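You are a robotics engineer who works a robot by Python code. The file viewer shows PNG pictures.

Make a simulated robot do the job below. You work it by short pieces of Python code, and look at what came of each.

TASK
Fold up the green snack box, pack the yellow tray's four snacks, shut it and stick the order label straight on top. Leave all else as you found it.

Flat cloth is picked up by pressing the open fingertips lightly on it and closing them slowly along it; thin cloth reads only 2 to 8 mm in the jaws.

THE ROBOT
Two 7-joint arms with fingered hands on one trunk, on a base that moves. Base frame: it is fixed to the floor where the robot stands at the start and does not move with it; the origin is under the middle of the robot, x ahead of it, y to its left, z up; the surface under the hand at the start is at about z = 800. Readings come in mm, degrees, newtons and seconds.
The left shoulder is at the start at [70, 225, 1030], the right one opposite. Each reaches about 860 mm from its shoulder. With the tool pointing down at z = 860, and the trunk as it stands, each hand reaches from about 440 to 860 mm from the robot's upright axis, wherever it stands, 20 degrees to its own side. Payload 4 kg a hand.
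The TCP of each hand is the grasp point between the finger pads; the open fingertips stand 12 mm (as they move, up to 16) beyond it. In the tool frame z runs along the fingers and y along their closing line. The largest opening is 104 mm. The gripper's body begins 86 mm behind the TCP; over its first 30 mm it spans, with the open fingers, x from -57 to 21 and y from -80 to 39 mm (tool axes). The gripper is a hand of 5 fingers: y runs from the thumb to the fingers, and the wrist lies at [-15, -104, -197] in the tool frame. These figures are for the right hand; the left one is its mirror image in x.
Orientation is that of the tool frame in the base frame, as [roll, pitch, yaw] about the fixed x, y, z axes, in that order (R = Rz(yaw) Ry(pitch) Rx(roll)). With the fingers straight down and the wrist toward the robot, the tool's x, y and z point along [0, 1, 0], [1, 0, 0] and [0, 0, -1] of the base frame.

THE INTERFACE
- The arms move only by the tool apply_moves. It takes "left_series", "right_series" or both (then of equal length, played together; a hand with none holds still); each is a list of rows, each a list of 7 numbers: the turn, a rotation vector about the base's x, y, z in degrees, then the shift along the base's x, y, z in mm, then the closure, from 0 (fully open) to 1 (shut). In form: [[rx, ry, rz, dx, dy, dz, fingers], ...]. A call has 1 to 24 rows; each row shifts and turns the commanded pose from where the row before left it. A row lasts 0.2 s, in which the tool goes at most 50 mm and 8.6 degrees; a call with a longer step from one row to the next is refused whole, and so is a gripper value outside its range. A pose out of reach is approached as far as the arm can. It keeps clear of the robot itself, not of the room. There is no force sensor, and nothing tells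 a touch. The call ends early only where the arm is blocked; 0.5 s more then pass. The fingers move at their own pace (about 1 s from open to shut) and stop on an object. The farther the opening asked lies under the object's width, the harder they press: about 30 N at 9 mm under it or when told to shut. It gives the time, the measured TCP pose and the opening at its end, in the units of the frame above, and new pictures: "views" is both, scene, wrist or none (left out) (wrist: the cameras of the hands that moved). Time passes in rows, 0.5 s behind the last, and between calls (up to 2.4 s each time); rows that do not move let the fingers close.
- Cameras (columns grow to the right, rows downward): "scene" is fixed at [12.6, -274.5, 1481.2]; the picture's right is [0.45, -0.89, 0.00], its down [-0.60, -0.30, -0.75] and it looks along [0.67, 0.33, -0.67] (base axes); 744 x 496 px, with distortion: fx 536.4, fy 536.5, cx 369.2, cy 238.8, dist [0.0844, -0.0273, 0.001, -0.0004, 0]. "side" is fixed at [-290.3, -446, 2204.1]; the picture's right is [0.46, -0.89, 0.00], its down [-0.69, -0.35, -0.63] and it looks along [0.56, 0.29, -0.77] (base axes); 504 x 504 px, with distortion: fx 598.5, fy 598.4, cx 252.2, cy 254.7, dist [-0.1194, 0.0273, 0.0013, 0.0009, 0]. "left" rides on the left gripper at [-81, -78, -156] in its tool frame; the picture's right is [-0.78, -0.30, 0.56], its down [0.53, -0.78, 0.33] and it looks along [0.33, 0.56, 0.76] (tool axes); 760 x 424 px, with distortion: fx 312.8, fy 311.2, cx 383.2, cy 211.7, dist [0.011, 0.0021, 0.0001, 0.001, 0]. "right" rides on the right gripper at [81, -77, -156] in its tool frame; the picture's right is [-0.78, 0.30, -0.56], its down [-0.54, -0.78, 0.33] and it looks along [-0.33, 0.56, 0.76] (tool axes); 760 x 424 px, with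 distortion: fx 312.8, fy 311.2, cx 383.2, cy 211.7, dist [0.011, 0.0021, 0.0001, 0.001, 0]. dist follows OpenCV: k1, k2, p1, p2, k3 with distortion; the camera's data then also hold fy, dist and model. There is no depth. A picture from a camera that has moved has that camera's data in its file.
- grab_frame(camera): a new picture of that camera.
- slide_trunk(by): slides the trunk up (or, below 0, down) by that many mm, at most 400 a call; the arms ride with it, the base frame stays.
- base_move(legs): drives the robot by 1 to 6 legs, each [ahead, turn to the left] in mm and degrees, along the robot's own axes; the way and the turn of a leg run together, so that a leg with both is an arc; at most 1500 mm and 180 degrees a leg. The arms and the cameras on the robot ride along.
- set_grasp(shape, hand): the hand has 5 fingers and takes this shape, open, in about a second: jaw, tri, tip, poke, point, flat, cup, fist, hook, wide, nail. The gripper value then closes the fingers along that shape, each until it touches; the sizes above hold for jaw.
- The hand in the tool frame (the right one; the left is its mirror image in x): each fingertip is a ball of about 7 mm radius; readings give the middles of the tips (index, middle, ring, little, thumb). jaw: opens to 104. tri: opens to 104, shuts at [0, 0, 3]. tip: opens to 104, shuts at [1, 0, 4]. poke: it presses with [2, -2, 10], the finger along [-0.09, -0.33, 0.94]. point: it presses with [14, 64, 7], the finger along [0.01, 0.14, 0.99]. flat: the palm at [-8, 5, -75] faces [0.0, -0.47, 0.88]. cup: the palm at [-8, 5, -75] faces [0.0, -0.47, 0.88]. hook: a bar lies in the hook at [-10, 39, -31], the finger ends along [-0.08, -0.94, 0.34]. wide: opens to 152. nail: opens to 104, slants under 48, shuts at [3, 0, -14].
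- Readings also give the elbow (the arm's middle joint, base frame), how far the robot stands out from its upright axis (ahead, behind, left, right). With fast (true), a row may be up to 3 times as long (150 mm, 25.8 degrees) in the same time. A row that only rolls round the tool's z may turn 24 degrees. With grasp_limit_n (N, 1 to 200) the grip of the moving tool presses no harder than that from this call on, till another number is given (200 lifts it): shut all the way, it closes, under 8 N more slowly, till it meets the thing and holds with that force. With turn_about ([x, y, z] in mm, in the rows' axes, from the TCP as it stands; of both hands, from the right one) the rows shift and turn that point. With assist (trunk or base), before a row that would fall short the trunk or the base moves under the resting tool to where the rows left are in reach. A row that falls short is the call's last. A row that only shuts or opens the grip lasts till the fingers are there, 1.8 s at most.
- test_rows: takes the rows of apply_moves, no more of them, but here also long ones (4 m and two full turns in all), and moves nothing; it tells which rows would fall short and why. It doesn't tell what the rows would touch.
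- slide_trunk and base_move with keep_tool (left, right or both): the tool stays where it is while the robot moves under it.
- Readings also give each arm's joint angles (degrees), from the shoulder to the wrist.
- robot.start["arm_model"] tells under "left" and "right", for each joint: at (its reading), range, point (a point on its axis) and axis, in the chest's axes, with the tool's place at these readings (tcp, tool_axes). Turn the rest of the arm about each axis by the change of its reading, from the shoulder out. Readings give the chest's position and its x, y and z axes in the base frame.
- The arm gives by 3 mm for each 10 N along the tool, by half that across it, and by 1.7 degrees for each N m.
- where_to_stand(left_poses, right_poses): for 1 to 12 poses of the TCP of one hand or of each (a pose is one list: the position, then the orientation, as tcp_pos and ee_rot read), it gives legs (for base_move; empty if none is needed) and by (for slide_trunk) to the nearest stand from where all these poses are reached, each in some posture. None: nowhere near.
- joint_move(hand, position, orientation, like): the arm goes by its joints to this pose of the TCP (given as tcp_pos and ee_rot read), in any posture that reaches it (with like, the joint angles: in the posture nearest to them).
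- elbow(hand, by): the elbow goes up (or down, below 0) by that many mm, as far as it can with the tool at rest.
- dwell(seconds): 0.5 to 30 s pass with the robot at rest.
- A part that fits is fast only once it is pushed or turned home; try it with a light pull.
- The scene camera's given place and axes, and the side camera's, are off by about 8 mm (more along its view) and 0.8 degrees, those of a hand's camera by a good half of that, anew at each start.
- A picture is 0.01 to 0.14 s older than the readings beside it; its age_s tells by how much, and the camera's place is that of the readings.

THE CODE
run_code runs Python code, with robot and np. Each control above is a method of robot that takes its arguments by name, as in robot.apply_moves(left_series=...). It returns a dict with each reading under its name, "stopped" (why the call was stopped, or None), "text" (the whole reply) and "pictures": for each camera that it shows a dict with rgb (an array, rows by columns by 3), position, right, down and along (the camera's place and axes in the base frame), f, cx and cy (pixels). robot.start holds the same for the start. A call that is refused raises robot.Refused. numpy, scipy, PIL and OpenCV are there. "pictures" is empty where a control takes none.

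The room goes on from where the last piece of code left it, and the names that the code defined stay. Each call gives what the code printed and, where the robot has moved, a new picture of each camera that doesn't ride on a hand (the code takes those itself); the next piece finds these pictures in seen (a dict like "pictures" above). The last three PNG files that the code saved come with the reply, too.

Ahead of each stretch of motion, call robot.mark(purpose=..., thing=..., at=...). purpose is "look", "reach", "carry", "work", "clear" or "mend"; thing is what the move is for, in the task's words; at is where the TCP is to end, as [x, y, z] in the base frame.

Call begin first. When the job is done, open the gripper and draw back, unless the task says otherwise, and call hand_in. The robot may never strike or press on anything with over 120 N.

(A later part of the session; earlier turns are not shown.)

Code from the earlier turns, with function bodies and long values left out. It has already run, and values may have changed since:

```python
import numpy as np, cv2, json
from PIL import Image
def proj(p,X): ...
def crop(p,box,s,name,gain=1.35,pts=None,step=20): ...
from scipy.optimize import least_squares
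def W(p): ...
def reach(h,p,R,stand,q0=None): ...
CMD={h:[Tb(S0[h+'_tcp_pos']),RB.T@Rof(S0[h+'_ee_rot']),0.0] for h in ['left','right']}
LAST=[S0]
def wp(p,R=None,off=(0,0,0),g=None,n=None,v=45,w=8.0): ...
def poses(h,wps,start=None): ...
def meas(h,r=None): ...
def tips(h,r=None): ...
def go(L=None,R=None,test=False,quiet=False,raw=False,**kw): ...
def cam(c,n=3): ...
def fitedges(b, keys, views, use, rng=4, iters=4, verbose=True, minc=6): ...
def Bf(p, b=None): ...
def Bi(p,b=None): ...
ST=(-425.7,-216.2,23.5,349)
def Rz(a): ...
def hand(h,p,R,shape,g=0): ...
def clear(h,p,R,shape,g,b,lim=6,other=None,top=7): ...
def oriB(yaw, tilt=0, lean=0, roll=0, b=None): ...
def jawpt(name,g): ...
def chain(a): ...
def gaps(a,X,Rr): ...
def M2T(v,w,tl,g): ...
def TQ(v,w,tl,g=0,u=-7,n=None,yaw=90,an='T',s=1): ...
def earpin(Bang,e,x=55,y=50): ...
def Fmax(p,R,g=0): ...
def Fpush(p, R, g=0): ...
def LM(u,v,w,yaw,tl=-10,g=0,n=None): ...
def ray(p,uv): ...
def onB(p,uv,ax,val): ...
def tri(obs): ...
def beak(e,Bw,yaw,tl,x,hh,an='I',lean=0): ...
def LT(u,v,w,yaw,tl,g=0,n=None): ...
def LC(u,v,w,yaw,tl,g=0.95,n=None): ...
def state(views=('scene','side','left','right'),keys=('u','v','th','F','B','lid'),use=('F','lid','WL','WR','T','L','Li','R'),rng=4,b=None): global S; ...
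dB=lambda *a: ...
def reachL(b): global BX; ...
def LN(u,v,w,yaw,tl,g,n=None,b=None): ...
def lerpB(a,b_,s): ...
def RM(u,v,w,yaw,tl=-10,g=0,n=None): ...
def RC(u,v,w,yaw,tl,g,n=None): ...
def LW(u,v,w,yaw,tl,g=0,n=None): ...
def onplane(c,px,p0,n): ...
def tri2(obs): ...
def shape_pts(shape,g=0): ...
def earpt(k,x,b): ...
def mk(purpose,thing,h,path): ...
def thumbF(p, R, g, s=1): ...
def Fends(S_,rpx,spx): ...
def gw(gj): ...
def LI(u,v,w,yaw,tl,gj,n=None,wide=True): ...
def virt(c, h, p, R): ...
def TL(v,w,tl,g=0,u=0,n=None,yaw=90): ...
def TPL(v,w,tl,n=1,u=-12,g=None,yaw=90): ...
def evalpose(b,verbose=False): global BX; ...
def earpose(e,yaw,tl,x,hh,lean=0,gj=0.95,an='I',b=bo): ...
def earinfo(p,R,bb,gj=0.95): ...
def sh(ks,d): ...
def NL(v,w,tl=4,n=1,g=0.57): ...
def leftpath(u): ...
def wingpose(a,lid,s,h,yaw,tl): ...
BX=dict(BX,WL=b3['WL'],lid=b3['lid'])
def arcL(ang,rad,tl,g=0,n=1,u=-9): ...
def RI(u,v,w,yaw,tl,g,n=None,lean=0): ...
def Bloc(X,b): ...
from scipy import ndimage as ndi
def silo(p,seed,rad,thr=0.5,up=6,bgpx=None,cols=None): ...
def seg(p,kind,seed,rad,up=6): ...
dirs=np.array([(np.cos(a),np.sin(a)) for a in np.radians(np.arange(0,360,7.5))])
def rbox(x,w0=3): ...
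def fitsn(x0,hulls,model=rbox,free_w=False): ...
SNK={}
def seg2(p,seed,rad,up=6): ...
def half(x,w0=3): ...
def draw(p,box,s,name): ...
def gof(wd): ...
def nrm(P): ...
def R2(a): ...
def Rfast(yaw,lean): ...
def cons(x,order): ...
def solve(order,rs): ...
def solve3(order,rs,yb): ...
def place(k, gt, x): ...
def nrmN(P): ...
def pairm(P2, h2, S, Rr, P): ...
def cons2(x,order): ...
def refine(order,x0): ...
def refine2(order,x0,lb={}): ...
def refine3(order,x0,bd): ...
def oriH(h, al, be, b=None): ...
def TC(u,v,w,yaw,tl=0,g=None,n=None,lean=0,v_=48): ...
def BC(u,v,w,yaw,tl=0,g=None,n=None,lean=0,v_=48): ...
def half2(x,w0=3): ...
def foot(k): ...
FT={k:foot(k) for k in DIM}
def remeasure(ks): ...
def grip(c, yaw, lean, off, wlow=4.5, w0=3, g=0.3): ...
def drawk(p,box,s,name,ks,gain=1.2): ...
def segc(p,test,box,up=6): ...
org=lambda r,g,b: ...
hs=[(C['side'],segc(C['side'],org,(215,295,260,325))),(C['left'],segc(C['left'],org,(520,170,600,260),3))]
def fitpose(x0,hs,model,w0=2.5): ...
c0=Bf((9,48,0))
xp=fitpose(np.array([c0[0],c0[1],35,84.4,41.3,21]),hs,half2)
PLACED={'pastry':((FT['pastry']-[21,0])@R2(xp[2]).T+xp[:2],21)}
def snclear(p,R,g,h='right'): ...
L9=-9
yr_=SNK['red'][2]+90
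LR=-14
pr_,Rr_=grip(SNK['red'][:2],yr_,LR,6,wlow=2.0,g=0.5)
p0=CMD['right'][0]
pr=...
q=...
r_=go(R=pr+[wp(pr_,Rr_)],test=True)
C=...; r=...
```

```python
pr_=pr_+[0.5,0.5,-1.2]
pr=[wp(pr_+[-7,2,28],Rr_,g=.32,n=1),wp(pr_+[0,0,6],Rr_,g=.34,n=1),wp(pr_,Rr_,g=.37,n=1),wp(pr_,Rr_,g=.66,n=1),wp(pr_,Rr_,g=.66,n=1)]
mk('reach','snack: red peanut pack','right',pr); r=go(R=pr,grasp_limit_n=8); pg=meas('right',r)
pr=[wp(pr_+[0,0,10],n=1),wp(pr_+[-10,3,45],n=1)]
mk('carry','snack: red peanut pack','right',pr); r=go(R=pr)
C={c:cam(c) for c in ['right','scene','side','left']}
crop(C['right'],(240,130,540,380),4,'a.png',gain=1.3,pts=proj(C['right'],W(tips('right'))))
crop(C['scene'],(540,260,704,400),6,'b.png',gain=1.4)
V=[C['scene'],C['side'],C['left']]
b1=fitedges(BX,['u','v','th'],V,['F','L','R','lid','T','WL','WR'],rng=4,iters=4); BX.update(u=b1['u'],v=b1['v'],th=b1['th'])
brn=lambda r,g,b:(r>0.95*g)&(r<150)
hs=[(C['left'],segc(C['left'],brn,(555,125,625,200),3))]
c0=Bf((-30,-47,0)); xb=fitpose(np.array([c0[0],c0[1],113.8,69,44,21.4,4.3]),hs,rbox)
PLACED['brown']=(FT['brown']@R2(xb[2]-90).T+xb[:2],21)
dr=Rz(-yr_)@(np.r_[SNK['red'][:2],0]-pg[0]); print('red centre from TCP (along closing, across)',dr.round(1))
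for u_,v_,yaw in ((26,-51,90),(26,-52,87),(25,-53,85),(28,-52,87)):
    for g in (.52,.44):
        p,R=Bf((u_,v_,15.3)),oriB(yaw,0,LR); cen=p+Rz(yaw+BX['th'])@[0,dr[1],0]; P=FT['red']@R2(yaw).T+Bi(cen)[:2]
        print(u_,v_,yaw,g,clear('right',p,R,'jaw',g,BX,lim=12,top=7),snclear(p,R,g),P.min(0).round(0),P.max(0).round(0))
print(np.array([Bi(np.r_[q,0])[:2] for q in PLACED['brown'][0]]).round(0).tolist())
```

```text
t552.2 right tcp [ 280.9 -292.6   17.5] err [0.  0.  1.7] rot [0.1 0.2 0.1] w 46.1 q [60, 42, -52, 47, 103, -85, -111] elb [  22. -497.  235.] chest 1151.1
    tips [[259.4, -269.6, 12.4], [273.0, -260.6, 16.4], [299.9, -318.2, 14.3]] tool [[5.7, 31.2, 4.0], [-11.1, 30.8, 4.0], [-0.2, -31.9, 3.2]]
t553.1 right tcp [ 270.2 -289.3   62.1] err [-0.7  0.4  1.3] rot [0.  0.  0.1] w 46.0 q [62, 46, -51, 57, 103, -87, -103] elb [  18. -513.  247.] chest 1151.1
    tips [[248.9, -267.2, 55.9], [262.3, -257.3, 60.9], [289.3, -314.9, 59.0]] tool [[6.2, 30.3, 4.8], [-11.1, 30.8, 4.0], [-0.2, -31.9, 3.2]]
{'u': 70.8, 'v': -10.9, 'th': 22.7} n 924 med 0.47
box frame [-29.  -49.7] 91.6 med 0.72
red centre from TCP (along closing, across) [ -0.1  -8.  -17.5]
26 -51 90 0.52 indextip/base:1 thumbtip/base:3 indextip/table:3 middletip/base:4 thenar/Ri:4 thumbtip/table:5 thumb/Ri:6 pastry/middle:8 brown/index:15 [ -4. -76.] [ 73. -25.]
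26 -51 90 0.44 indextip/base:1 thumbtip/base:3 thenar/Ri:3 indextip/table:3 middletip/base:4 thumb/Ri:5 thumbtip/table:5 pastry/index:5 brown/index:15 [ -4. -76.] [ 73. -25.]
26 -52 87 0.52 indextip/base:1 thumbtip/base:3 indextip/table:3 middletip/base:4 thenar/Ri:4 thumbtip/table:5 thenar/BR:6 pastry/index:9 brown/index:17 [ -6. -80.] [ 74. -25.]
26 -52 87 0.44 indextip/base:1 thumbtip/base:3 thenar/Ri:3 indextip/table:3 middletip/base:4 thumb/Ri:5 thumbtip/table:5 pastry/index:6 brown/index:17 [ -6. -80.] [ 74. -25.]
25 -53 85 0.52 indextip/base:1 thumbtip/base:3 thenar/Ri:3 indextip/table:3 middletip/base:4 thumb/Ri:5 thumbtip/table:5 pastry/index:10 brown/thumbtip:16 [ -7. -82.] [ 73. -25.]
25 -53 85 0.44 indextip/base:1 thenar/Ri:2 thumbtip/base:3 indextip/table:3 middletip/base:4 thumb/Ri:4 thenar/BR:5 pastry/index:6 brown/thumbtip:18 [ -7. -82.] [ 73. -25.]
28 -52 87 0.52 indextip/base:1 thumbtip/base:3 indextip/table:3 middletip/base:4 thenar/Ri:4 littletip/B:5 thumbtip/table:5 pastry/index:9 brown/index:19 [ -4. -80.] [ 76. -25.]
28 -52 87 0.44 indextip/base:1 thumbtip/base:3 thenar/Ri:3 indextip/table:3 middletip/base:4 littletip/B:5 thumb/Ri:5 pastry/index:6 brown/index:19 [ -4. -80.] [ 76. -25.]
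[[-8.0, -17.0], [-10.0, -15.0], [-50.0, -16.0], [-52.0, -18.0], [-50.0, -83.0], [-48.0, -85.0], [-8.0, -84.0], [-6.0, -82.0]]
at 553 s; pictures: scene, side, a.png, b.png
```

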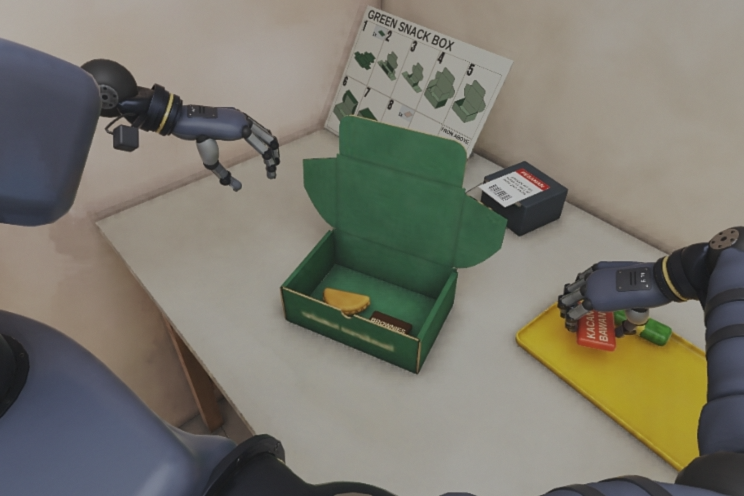

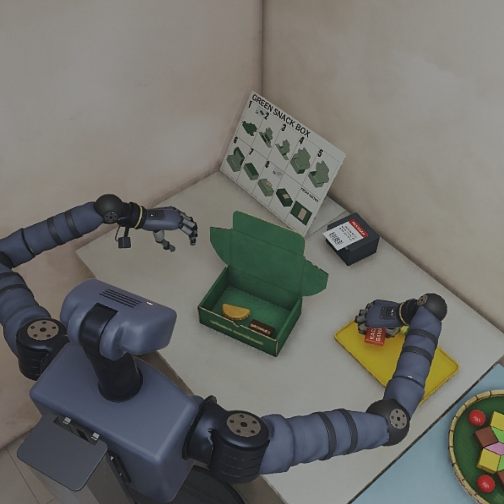

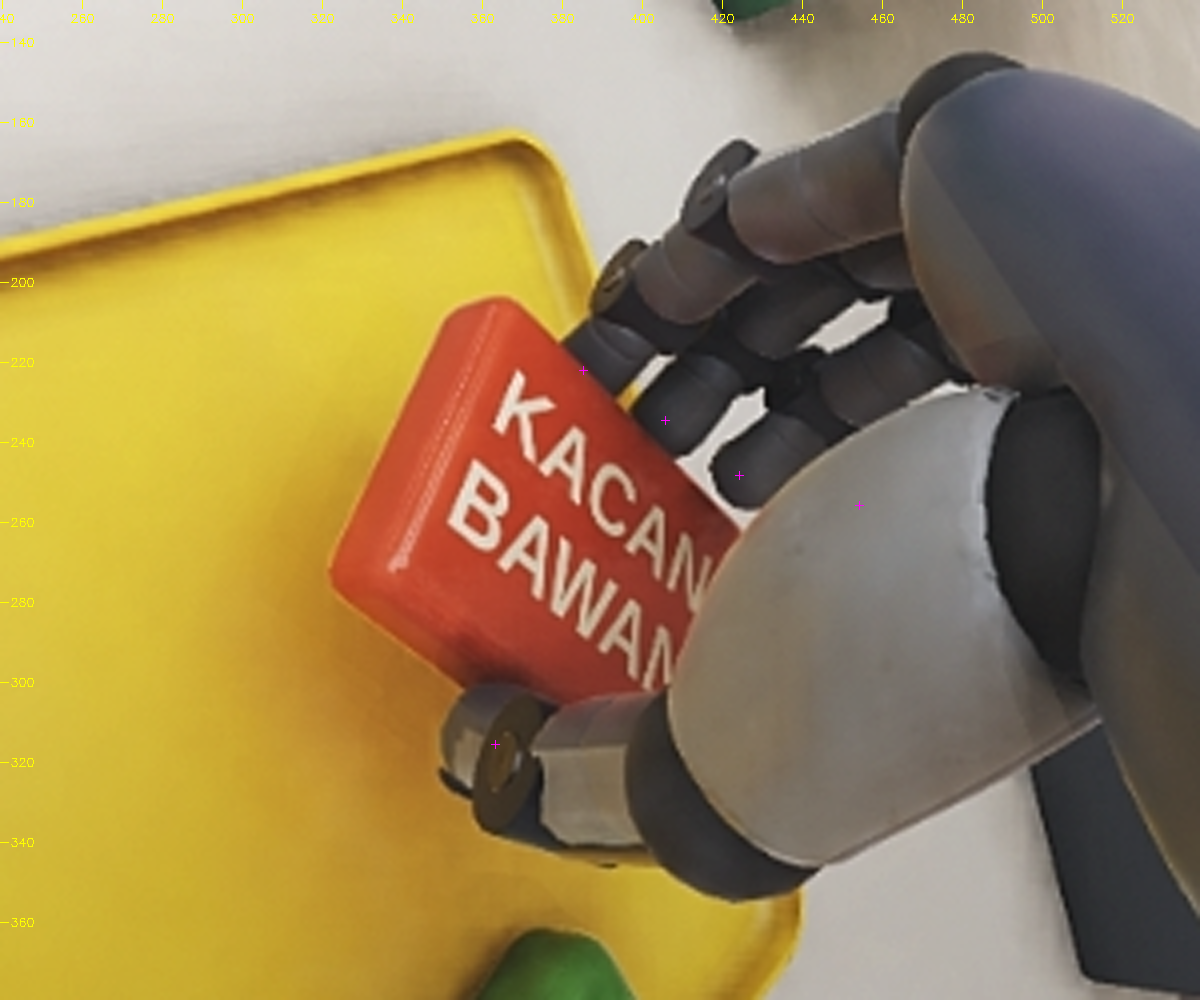

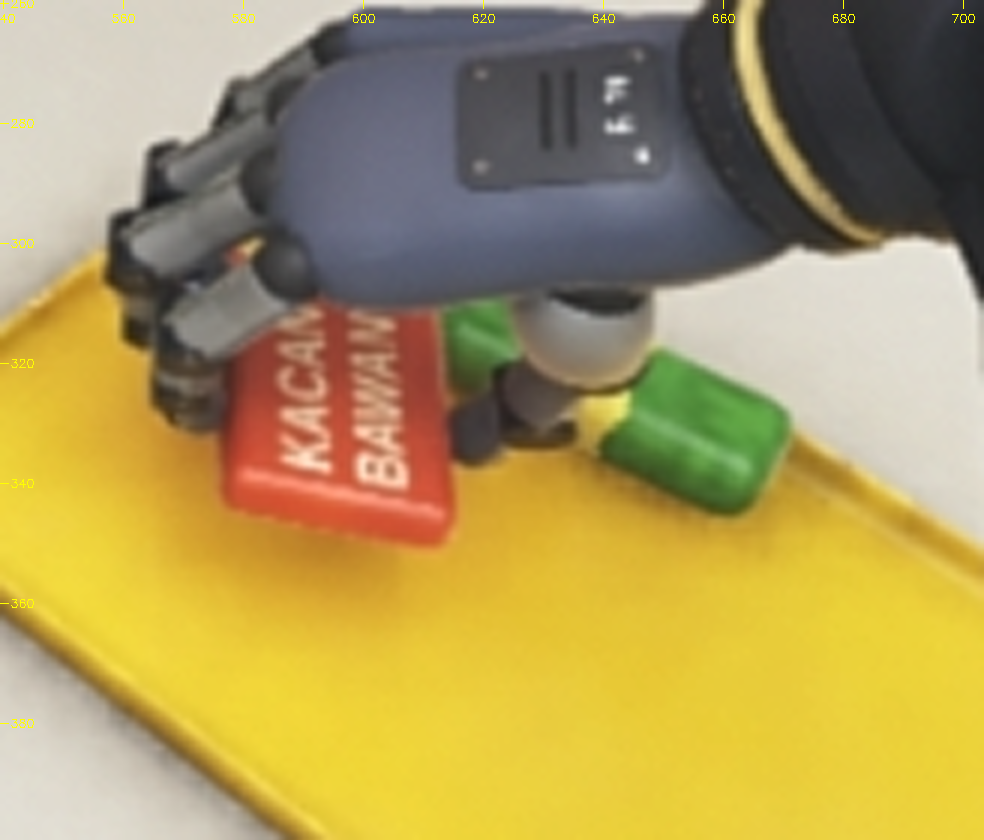

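```python
pr=[BC(45,-290,98,98,0,lean=LR),BC(8,-205,124,93,0,lean=LR),BC(4,-85,124,90,0,lean=LR),BC(10,-44,108,90,0,lean=LR,n=1),BC(18,-40,72,90,0,lean=LR,n=1),BC(25,-45,40,90,0,lean=LR,n=1)]
for p,R,g in poses('right',pr): print(Bi(p).round(0),clear('right',p,R,'jaw',0.53,BX,lim=30,top=3),snclear(p,R,.53))
mk('carry','snack: red peanut pack','right',pr+[BC(26,-50,16,90,0,lean=LR)])
r=go(R=pr)
print(Bi(meas('right',r)[0]).round(1))
C={c:cam(c) for c in ['right','scene','side','left']}
pm,Rm=meas('right',r); cen=pm+Rz(90+BX['th'])@[0,dr[1],0]
xr=np.array([cen[0],cen[1],BX['th'],78,51,15,4.5])
def drawm(p,box,s,name,items,gain=1.4):
    im=crop(p,box,s,None,gain=gain)
    for P3 in items:
        P=proj(p,W(P3)); h=cv2.convexHull(P.astype(np.float32))[:,0]
        cv2.polylines(im,[np.round(((h-box[:2]+.5)*s-.5)*8).astype(np.int32)],True,(0,200,255),1,cv2.LINE_AA,3)
    Image.fromarray(im).save(name)
drawm(C['right'],(220,100,560,400),4,'a.png',[rbox(xr,pm[2]-14),rbox(xb,2.5)])
drawm(C['left'],(460,60,660,260),5,'b.png',[rbox(xr,pm[2]-14),rbox(xb,2.5)])
```

```text
[  61. -312.   79.]  pastry/middle:269 brown/middle:187
[  45. -290.   98.]  pastry/middle:254 brown/middle:174
[  33. -262.  107.]  pastry/middle:231 brown/middle:154
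[  20. -233.  115.]  pastry/middle:209 brown/middle:138
[   8. -205.  124.]  pastry/middle:190 brown/indextip:124
[   7. -165.  124.]  pastry/middle:158 brown/indextip:101
[   5. -125.  124.]  pastry/indextip:130 brown/indextip:89
[  4. -85. 124.]  pastry/indextip:105 brown/indextip:89
[ 10. -44. 108.]  pastry/indextip:74 brown/indextip:73
[ 18. -40.  72.] thumb/Rs:21 thumb/Ri:21 thumbtip/Rs:22 pastry/indextip:39 brown/indextip:41
[ 25. -45.  40.] thenar/Rs:10 thenar/Ri:10 littletip/B:12 pastry/indextip:15 brown/indextip:23
t555.8 right tcp [113.  -42.1  38.8] err [ 1.7  0.6 -1.2] rot [-0.2  0.   0.3] w 45.4 q [58, 33, -64, 91, 79, -61, -47] elb [  21. -443.  205.] chest 1149.7
    tips [[96.6, -16.1, 32.5], [111.7, -9.1, 37.5], [127.9, -70.4, 36.1]] tool [[6.2, 30.3, 4.8], [-11.1, 30.8, 4.0], [-1.9, -31.9, 3.4]]
[ 26.8 -45.1  38.8]
at 556 s; pictures: scene, side, a.png, b.png
```

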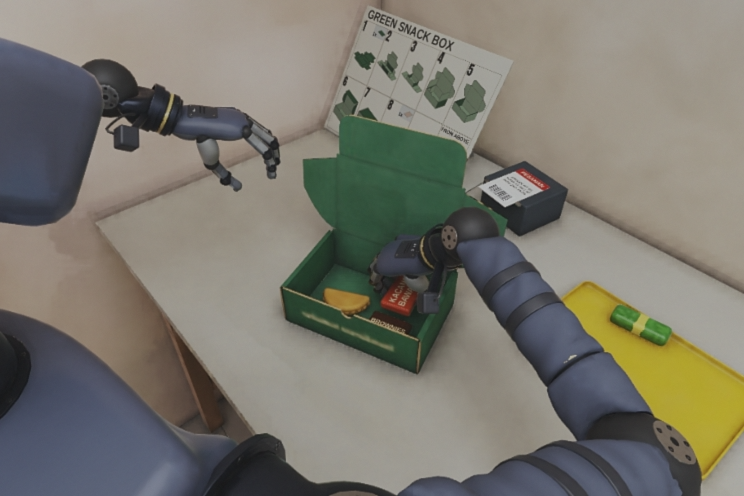

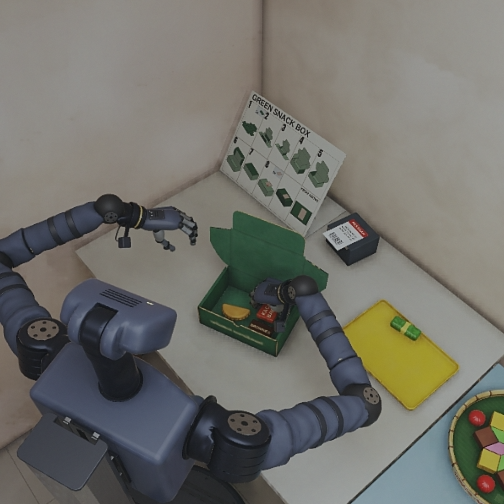

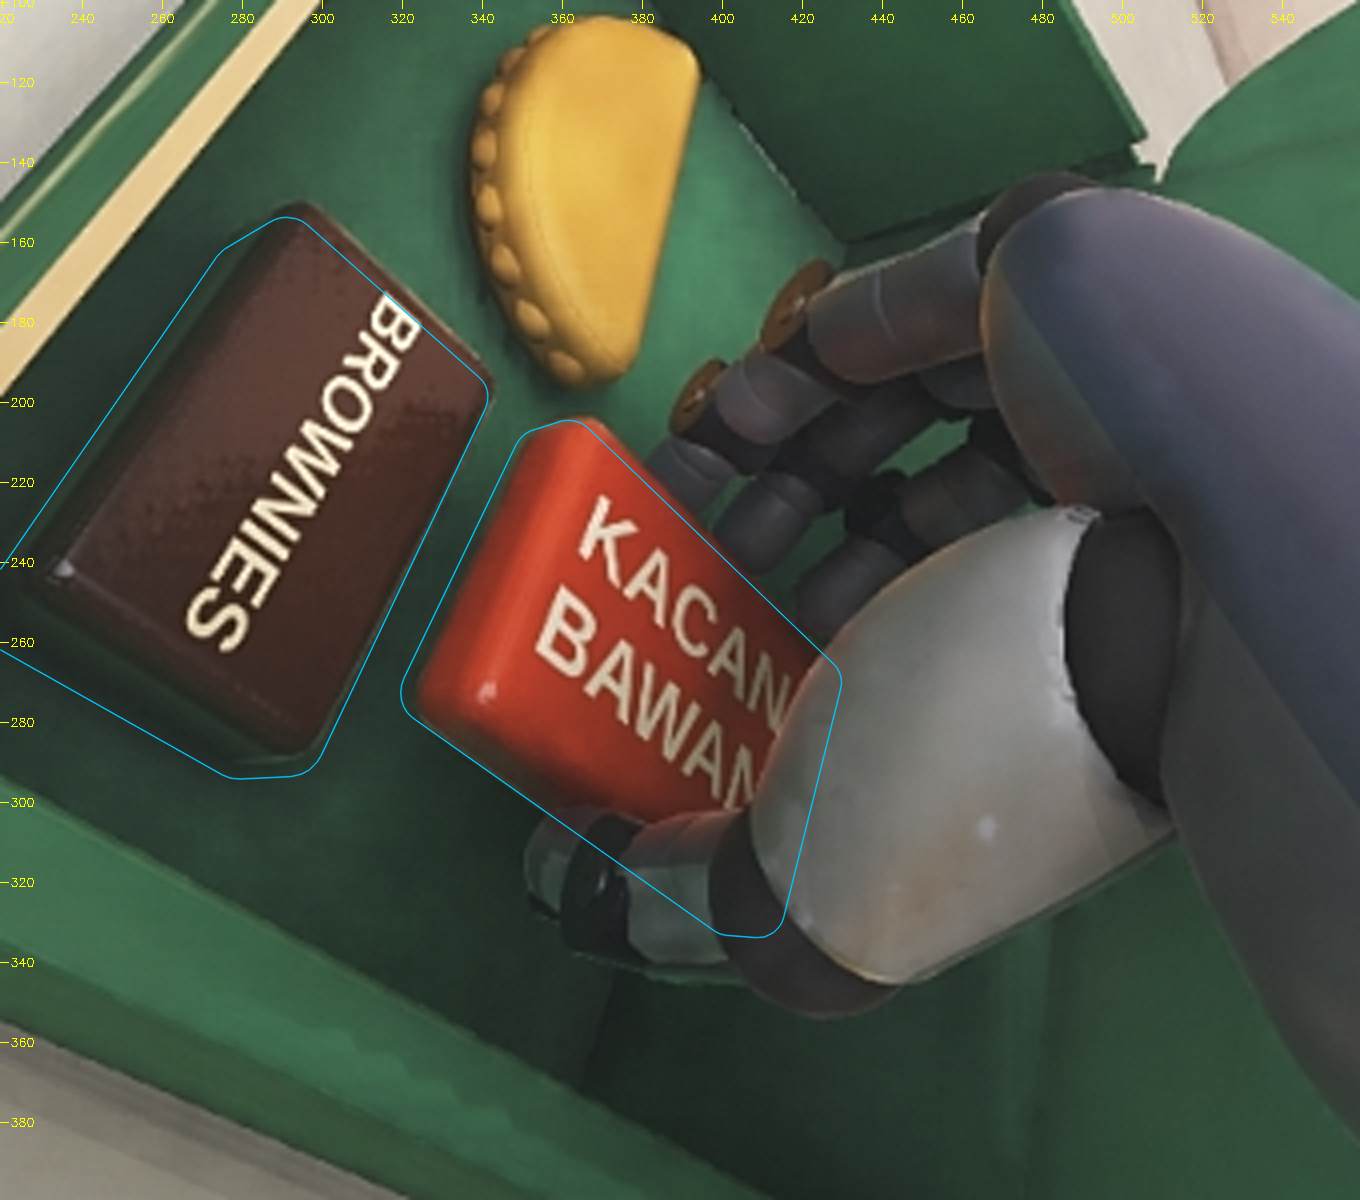

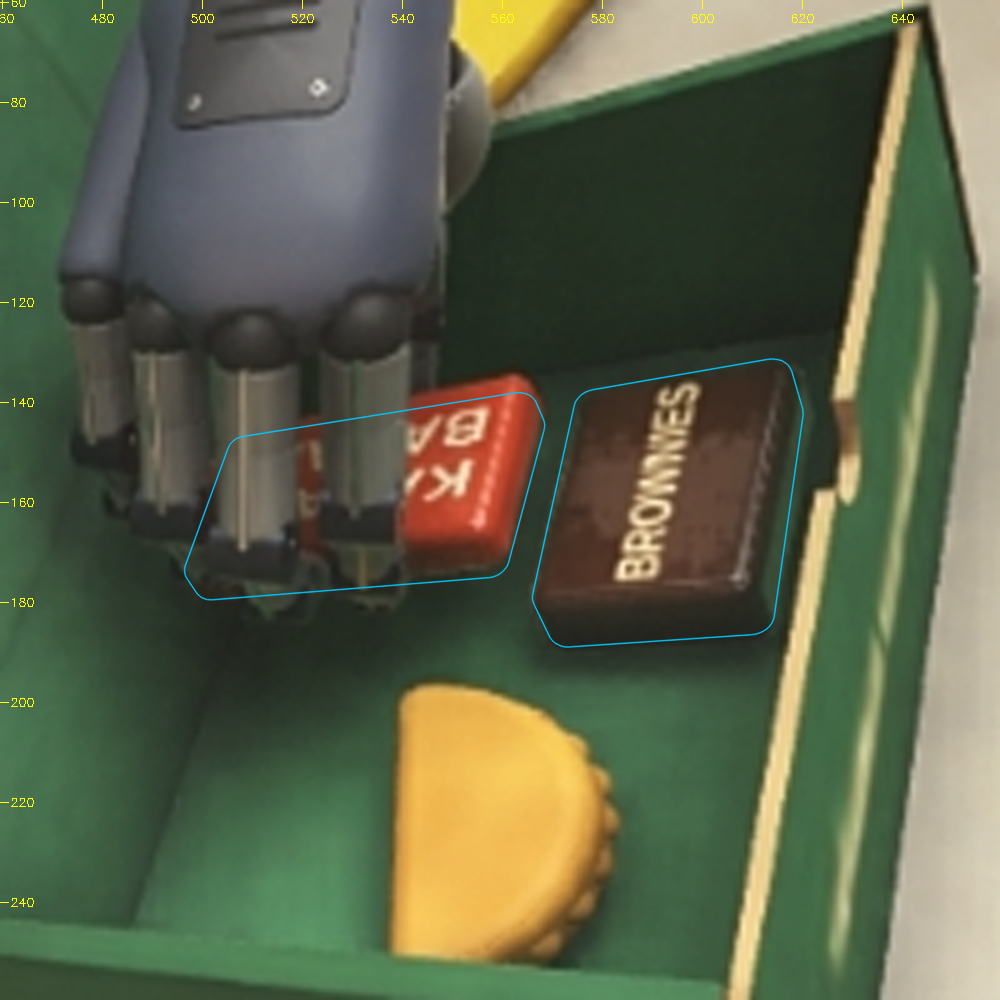

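```python
pr=[BC(25,-49,25,90,0,lean=LR,n=1),BC(25,-50.5,16.6,90,0,lean=LR,n=1)]
mk('carry','snack: red peanut pack','right',pr); r=go(R=pr); print(Bi(meas('right',r)[0]).round(1))
SNK['green'][0]+=0.3; SNK['green'][1]-=1.5
yg_=SNK['green'][2]+180; LG=-24
pg_,Rg_=grip(SNK['green'][:2],yg_,LG,-1,wlow=2.2,g=0.2); print(pg_,yg_,[ (pg_+Rg_@jawpt(k,.2)).round(1) for k in 'IMRT'])
p0=CMD['right'][0]
pr=[wp(p0,g=.45,n=1),wp(p0+dB(-1,1,20),g=.45,n=1),BC(16,-42,72,90,0,.42,lean=LR,n=1),BC(6,-52,112,90,0,.36,lean=-15,n=1),BC(5,-195,120,87,0,.22,lean=-18),BC(80,-300,98,81,0,.1,lean=-22),wp(pg_+[-22,2,58],Rg_,g=.02,v=48,w=8.4)]
q=LAST[0]['right_joint angles']
for p,R,g in poses('right',pr):
    q,ep,er,_=reach('right',p,R,ST,q); print(Bi(p).round(0),np.round(q).astype(int),round(ep),clear('right',p,R,'jaw',g,BX,lim=22,top=3))
r_=go(R=pr+[wp(pg_,Rg_)],test=True)
if 'every row is in reach' in r_['text']:
    mk('clear','snack: red peanut pack','right',pr[:4]); r=go(R=pr[:1],quiet=True)
    mk('reach','snack: green roll','right',pr[1:]); r=go(R=pr[1:])
    C={c:cam(c) for c in ['right','scene','side','left']}
    drawk(C['right'],(160,60,560,420),3,'a.png',['green'])
    crop(C['left'],(440,40,680,300),4,'b.png',gain=1.5)
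```

```text
t556.7 right tcp [113.6 -47.7  18.4] err [0.2 0.1 1.8] rot [ 0.1 -0.1 -0. ] w 45.5 q [56, 33, -64, 90, 78, -58, -48] elb [  14. -447.  196.] chest 1149.8
    tips [[97.0, -21.1, 12.7], [112.5, -14.8, 17.3], [126.7, -76.7, 15.3]] tool [[6.3, 30.9, 4.4], [-11.1, 30.8, 4.0], [-0.2, -31.8, 3.2]]
[ 25.2 -50.5  18.4]
[ 371.07599159 -318.94479483   17.76376532] 99.3569290660888 [array([ 359.1, -271.7,   12.4]), array([ 374.7, -269.1,   18.6]), array([ 388.1, -265.9,   29.1]), array([ 380. , -367.3,   15.8])]
[ 25. -51.  17.] [ 56  33 -65  90  78 -59 -48] 0 indextip/base:2 thumbtip/base:4 thenar/Ri:4
[ 24. -50.  37.] [ 58  33 -64  92  78 -60 -47] 0 thenar/Rs:5 thenar/Ri:5 thumb/Rs:7
[ 16. -42.  72.] [ 61  33 -63  95  79 -64 -42] 0 thumb/Rs:16 thumb/Ri:16 thumbtip/Rs:17
[  6. -52. 112.] [ 63  36 -61 100  80 -67 -39] 0 
[   6. -100.  115.] [ 62  43 -59 103  83 -66 -43] 0 
[   5. -147.  117.] [ 60  50 -57 104  87 -65 -48] 0 
[   5. -195.  120.] [ 58  56 -54 104  91 -65 -54] 0 
[  30. -230.  113.] [ 57  57 -53  98  93 -64 -60] 0 littletip/WR:16 little/WR:21
[  55. -265.  105.] [ 57  57 -52  91  95 -63 -66] 0 
[  80. -300.   98.] [ 57  56 -51  84  96 -63 -72] 0 
[  99. -330.   91.] [ 57  55 -51  76  97 -63 -78] 0 
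[ 119. -360.   83.] [ 58  53 -50  68  98 -64 -84] 0 
[ 138. -390.   76.] [ 60  50 -49  58  99 -66 -90] 0 
15 rows; every row is in reach
right fingertips at the last pose, as now bent (base frame): [[693.0, -383.0, 813.0], [708.0, -386.0, 820.0], [721.0, -394.0, 831.0], [729.0, -395.0, 847.0], [683.0, -445.0, 816.0]]
t560.9 right tcp [ 349.8 -316.2   75. ] err [ 0.7  0.7 -0.8] rot [-0.   0.1  0.4] w 97.3 q [60, 50, -48, 57, 98, -67, -91] elb [   9. -532.  248.] chest 1147.5
    tips [[336.2, -261.3, 68.7], [350.9, -257.4, 75.2], [360.6, -374.4, 72.4]] tool [[6.3, 56.4, 4.1], [-10.2, 57.8, 4.3], [0.3, -59.2, 2.7]]
at 561 s; pictures: scene, side, a.png, b.png
```

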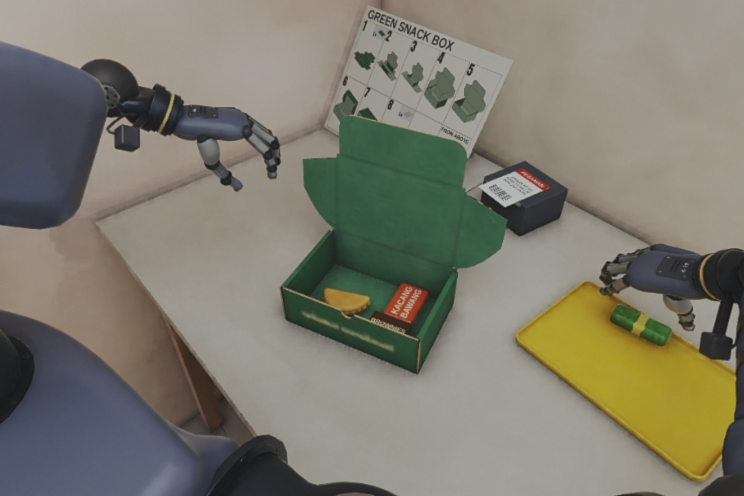

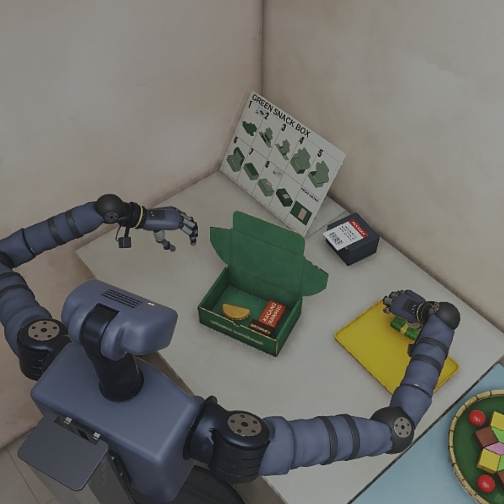

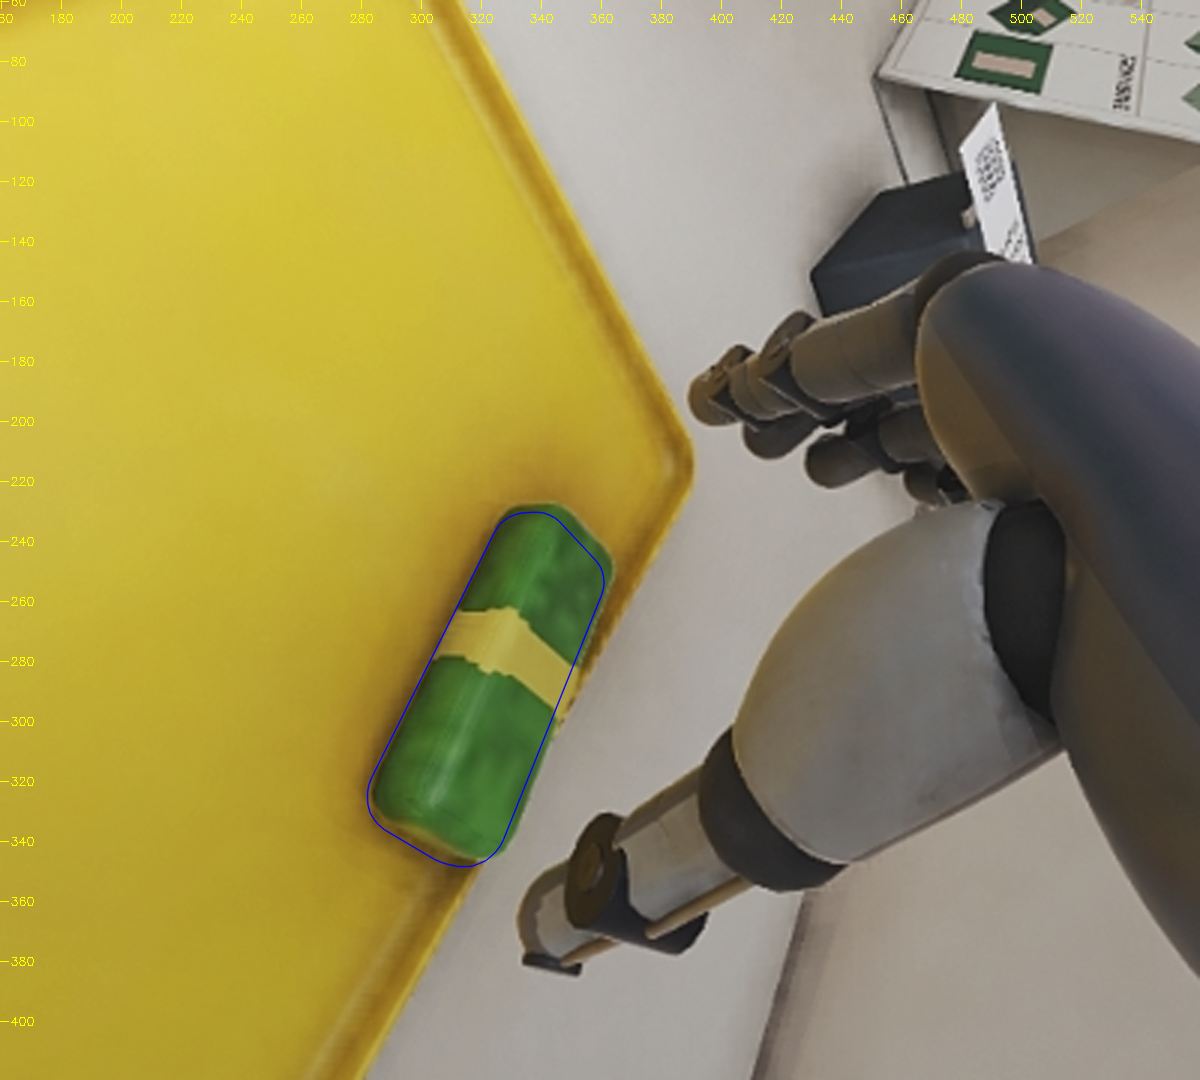

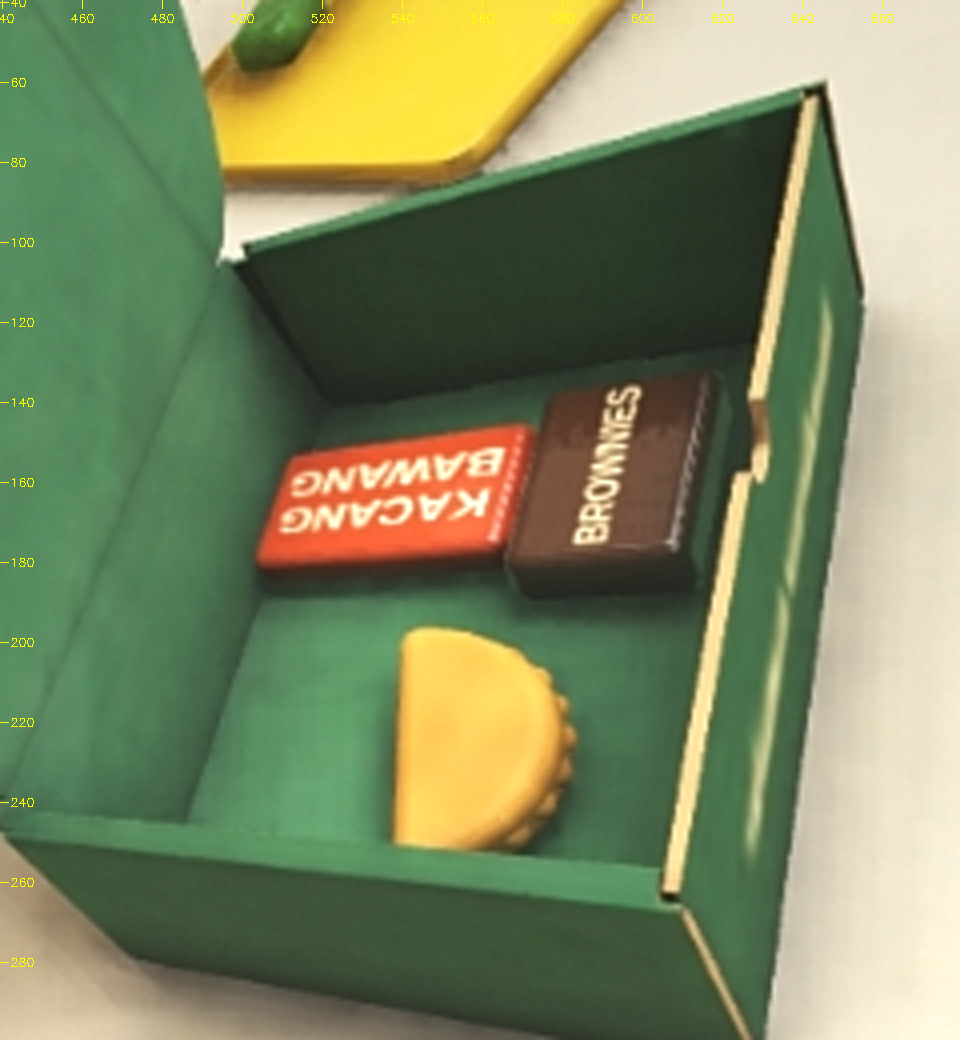

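```python
SNK['green'][:2]=[374,-316.8]
pg_,Rg_=grip(SNK['green'][:2],yg_,LG,-1,wlow=2.2,g=0.2); pg_=pg_+[-0.5,-0.5,0.3]
pr=[wp(pg_+[-8,1,28],Rg_,g=.02,n=1),wp(pg_+[-1,0,7],Rg_,g=.03,n=1),wp(pg_,Rg_,g=.06,n=1),wp(pg_,Rg_,g=.34,n=1),wp(pg_,Rg_,g=.34,n=1)]
mk('reach','snack: green roll','right',pr); r=go(R=pr,grasp_limit_n=8); pg=meas('right',r)
pr=[wp(pg_+[0,0,10],n=1),wp(pg_+[-14,2,45],n=1)]
mk('carry','snack: green roll','right',pr); r=go(R=pr)
C={c:cam(c) for c in ['right','scene','side','left']}
crop(C['right'],(240,130,540,380),4,'a.png',gain=1.3,pts=proj(C['right'],W(tips('right'))))
crop(C['scene'],(560,240,724,380),6,'b.png',gain=1.4)
V=[C['scene'],C['side'],C['left']]
b1=fitedges(BX,['u','v','th'],V,['F','L','R','lid','T','WL','WR'],rng=4,iters=4); BX.update(u=b1['u'],v=b1['v'],th=b1['th'])
rd=lambda r,g,b:(r>1.6*g)&(r>110)
hs=[(C['left'],segc(C['left'],rd,(495,135,580,195),3)),(C['scene'],segc(C['scene'],rd,(375,275,440,330),4))]
c0=Bf((34,-50,0)); xr=fitpose(np.array([c0[0],c0[1],BX['th'],78,51,15,4.5]),hs,rbox)
PLACED['red']=(FT['red']@R2(xr[2]+90).T+xr[:2],15)
dg=Rz(-yg_)@(np.r_[SNK['green'][:2],0]-pg[0]); print('green centre from TCP',dg.round(1))
for u_,v_,yaw in ((44,36,96),(44,36,102),(42,38,106),(42,36,110)):
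    for g in (.2,.13):
        p,R=Bf((u_,v_,17.5)),oriB(yaw,0,LG); cen=p+Rz(yaw+BX['th'])@[0,dg[1],0]; P=FT['green']@R2(yaw+90).T+Bi(cen)[:2]
        print(u_,v_,yaw,g,clear('right',p,R,'jaw',g,dict(BX,BL=90),lim=9,top=9).replace('tip/base','').replace('tip/table',''),'|',snclear(p,R,g),P.min(0).round(0),P.max(0).round(0))
```

```text
t562.9 right tcp [ 373.  -317.8   17.7] err [ 1.7 -0.2 -0.4] rot [-0.  -0.   0.2] w 91.4 q [61, 42, -50, 41, 101, -64, -103] elb [  21. -495.  234.] chest 1147.8
    tips [[360.3, -266.5, 11.1], [376.4, -268.3, 19.5], [382.1, -369.1, 13.7]] tool [[6.3, 52.7, 4.4], [-11.3, 48.3, 3.1], [1.2, -52.1, 3.8]]
t563.8 right tcp [ 357.2 -316.8   63. ] err [-0.1 -1.2 -0.1] rot [-0.4 -0.1  0.4] w 91.4 q [61, 48, -50, 53, 99, -66, -93] elb [  14. -524.  248.] chest 1149.0
    tips [[344.4, -265.6, 56.1], [360.5, -267.3, 64.5], [366.5, -368.1, 59.4]] tool [[6.3, 52.7, 4.4], [-11.3, 48.3, 3.1], [1.2, -52.1, 3.8]]
{'u': 71.0, 'v': -11.2, 'th': 22.7} n 921 med 0.5
box frame [ 36.1 -51.7] 0.1 med 1.74
green centre from TCP [  0.9  -1.1 -17.7]
44 36 96 0.2 index:2 littletip/B:3 middle/Li:4 thumb:5 index:5 middle/BL:6 ringtip/B:7 middletip/Li:7 thumb:8 | pastry/thumb:15 brown/thenar:37 red/thumbtip:6 [26. -7.] [64. 79.]
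44 36 96 0.13 index:2 littletip/B:3 middle/Li:3 middletip/Li:4 thumb:5 index:5 middle/BL:6 middletip/BL:7 ringtip/B:8 | pastry/thumbtip:15 brown/thenar:37 red/thumbtip:3 [26. -7.] [64. 79.]
44 36 102 0.2 index:2 thumb:5 middle/Li:5 index:5 middletip/Li:7 littletip/B:8 middle/BL:8 thumb:8 middle:9 | pastry/index:10 brown/thenar:41 red/thumbtip:6 [22. -7.] [68. 80.]
44 36 102 0.13 index:2 thumb:5 middle/Li:5 middletip/Li:5 index:5 middle/BL:7 middletip/BL:7 thumb:8 middle:9 | pastry/index:10 brown/thenar:41 red/thumbtip:3 [22. -7.] [68. 80.]
42 38 106 0.2 index:2 thumb:5 middle/Li:5 index:5 middletip/Li:6 middle/BL:8 middletip/BL:8 ring/Li:8 ringtip/Li:8 | pastry/index:6 brown/thenar:42 red/thumbtip:9 [18. -5.] [68. 82.]
42 38 106 0.13 index:2 middletip/Li:4 middle/Li:4 thumb:5 index:5 middle/BL:6 middletip/BL:6 ring/Li:7 ringtip/Li:7 | pastry/index:6 brown/thenar:42 red/thumbtip:6 [18. -5.] [68. 82.]
42 36 110 0.2 index:2 thumb:5 index:5 middle/Li:8 thumb:8 middle:9 middletip/Li:9 | pastry/index:3 brown/thenar:45 red/thumbtip:8 [16. -7.] [70. 79.]
42 36 110 0.13 index:2 thumb:5 index:5 middletip/Li:7 middle/Li:7 thumb:8 middle:9 thumbtip/B:9 littletip/Li:9 | pastry/index:3 brown/thenar:45 red/thumbtip:5 [16. -7.] [70. 79.]
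at 564 s; pictures: scene, side, a.png, b.png
```

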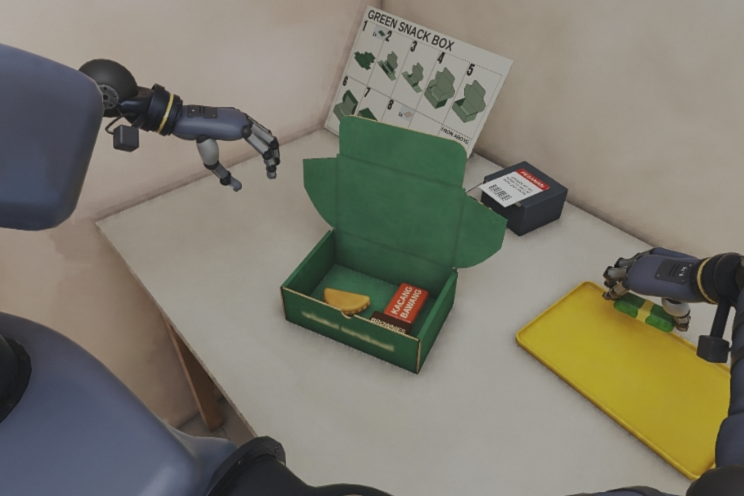

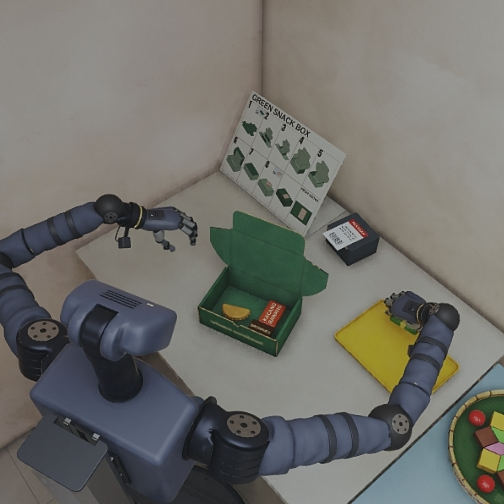

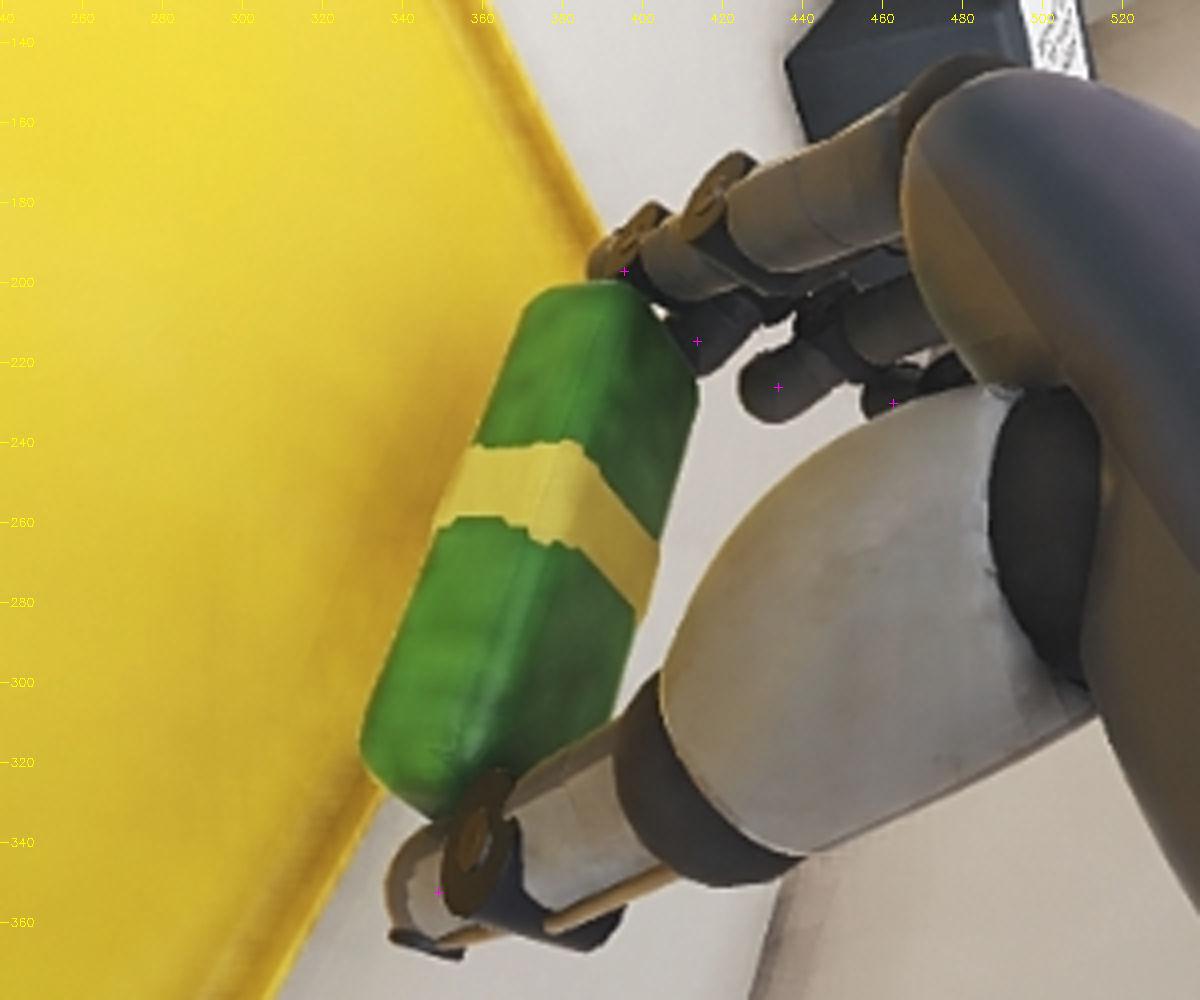

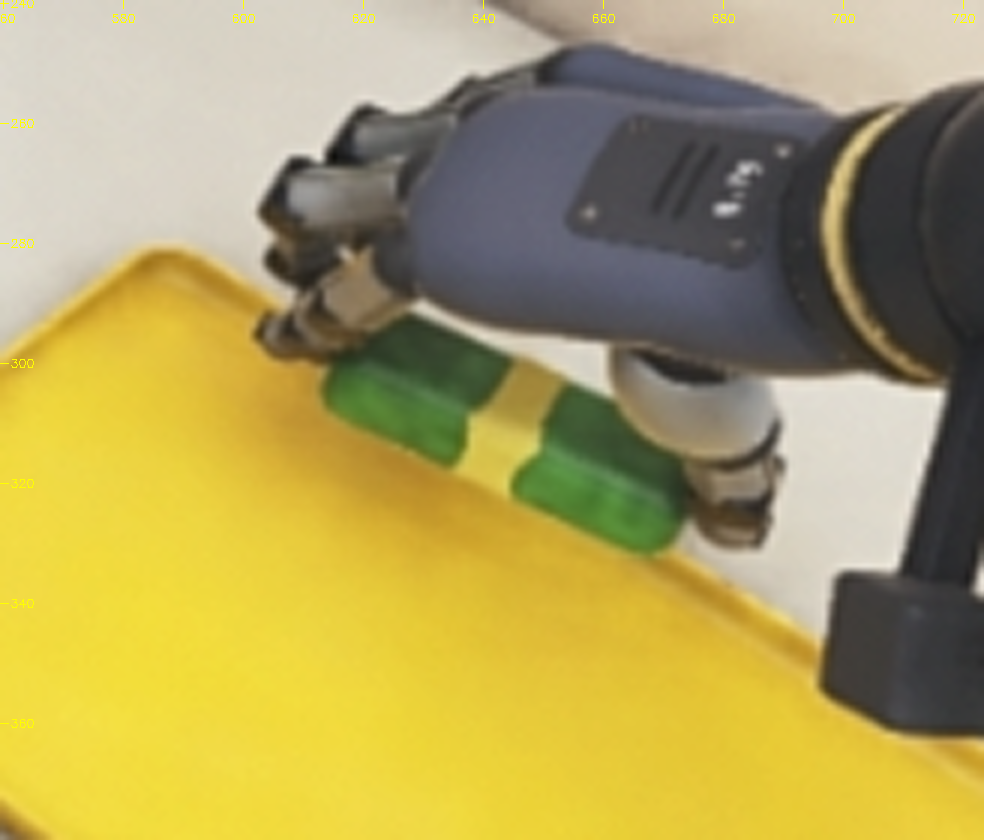

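```python
pr=[BC(85,-325,100,80,0,lean=LG),BC(5,-215,128,88,0,lean=LG),BC(2,-70,128,98,0,lean=LG),BC(14,12,116,104,0,lean=LG),BC(24,26,80,106,0,lean=LG,n=1),BC(34,32,46,106,0,lean=LG,n=1),BC(40.5,37,27,106,0,lean=LG,n=1),BC(41,37.5,17,106,0,lean=LG,n=1)]
q=LAST[0]['right_joint angles']; LHw=hand('left',CMD['left'][0],CMD['left'][1],'jaw',CMD['left'][2])
for p,R,g in poses('right',pr):
    q,ep,er,_=reach('right',p,R,ST,q); print(Bi(p).round(0),round(ep),clear('right',p,R,'jaw',0.12,BX,lim=25,top=3,other=LHw),snclear(p,R,.12))
mk('carry','snack: green roll','right',pr)
r=go(R=pr)
print(Bi(meas('right',r)[0]).round(1))
C={c:cam(c) for c in ['right','scene','side','left']}
crop(C['right'],(160,60,580,420),3,'a.png',gain=1.4)
crop(C['left'],(420,60,680,320),4,'b.png',gain=1.5)
```

```text
[ 126. -369.   75.] 0  pastry/middle:313 brown/index:253 red/middle:235
[ 105. -347.   88.] 0  pastry/middle:294 brown/index:229 red/middle:218
[  85. -325.  100.] 0  pastry/middle:277 brown/index:205 red/indextip:203
[  58. -288.  109.] 0  pastry/middle:245 brown/indextip:167 red/indextip:173
[  32. -252.  119.] 0  pastry/indextip:216 brown/indextip:140 red/indextip:148
[   5. -215.  128.] 0  pastry/indextip:188 brown/indextip:120 red/indextip:128
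[   4. -179.  128.] 0  pastry/indextip:158 brown/indextip:101 red/indextip:109
[   4. -143.  128.] 0  pastry/indextip:131 brown/indextip:92 red/indextip:99
[   3. -106.  128.] 0  pastry/indextip:109 brown/indextip:92 red/indextip:98
[  2. -70. 128.] 0  pastry/indextip:95 brown/indextip:92 red/indextip:99
[  8. -29. 122.] 0  pastry/indextip:86 brown/thumbtip:92 red/thumbtip:95
[ 14.  12. 116.] 0  pastry/indextip:80 brown/thumbtip:89 red/thumbtip:89
[24. 26. 80.] 0 middle/Ls:18 middletip/Ls:18 middle/Li:18 pastry/indextip:44 brown/thumbtip:64 red/thumbtip:53
[34. 32. 46.] 0 middle/Ls:9 middletip/Li:9 middle/Li:9 pastry/indextip:14 brown/thumbtip:53 red/thumbtip:20
[40. 37. 27.] 0 middletip/Li:4 middle/Li:4 middletip/BL:7 pastry/indextip:10 brown/thenar:48 red/thumbtip:7
[41. 38. 17.] 0 indextip/base:2 middletip/Li:4 middle/Li:4 pastry/index:5 brown/thenar:41 red/thumbtip:5
t567.3 right tcp [94.5 39.3 17. ] err [ 0.1 -0.   0. ] rot [0.3 0.1 0.1] w 91.4 q [58, 21, -66, 82, 79, -56, -66] elb [  16. -378.  186.] chest 1149.0
    tips [[58.4, 77.9, 10.7], [73.2, 84.2, 19.0], [127.5, -1.0, 12.8]] tool [[6.3, 52.7, 4.4], [-11.3, 48.3, 3.1], [1.2, -52.1, 3.8]]
[41.1 37.4 17. ]
at 567 s; pictures: scene, side, a.png, b.png
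```

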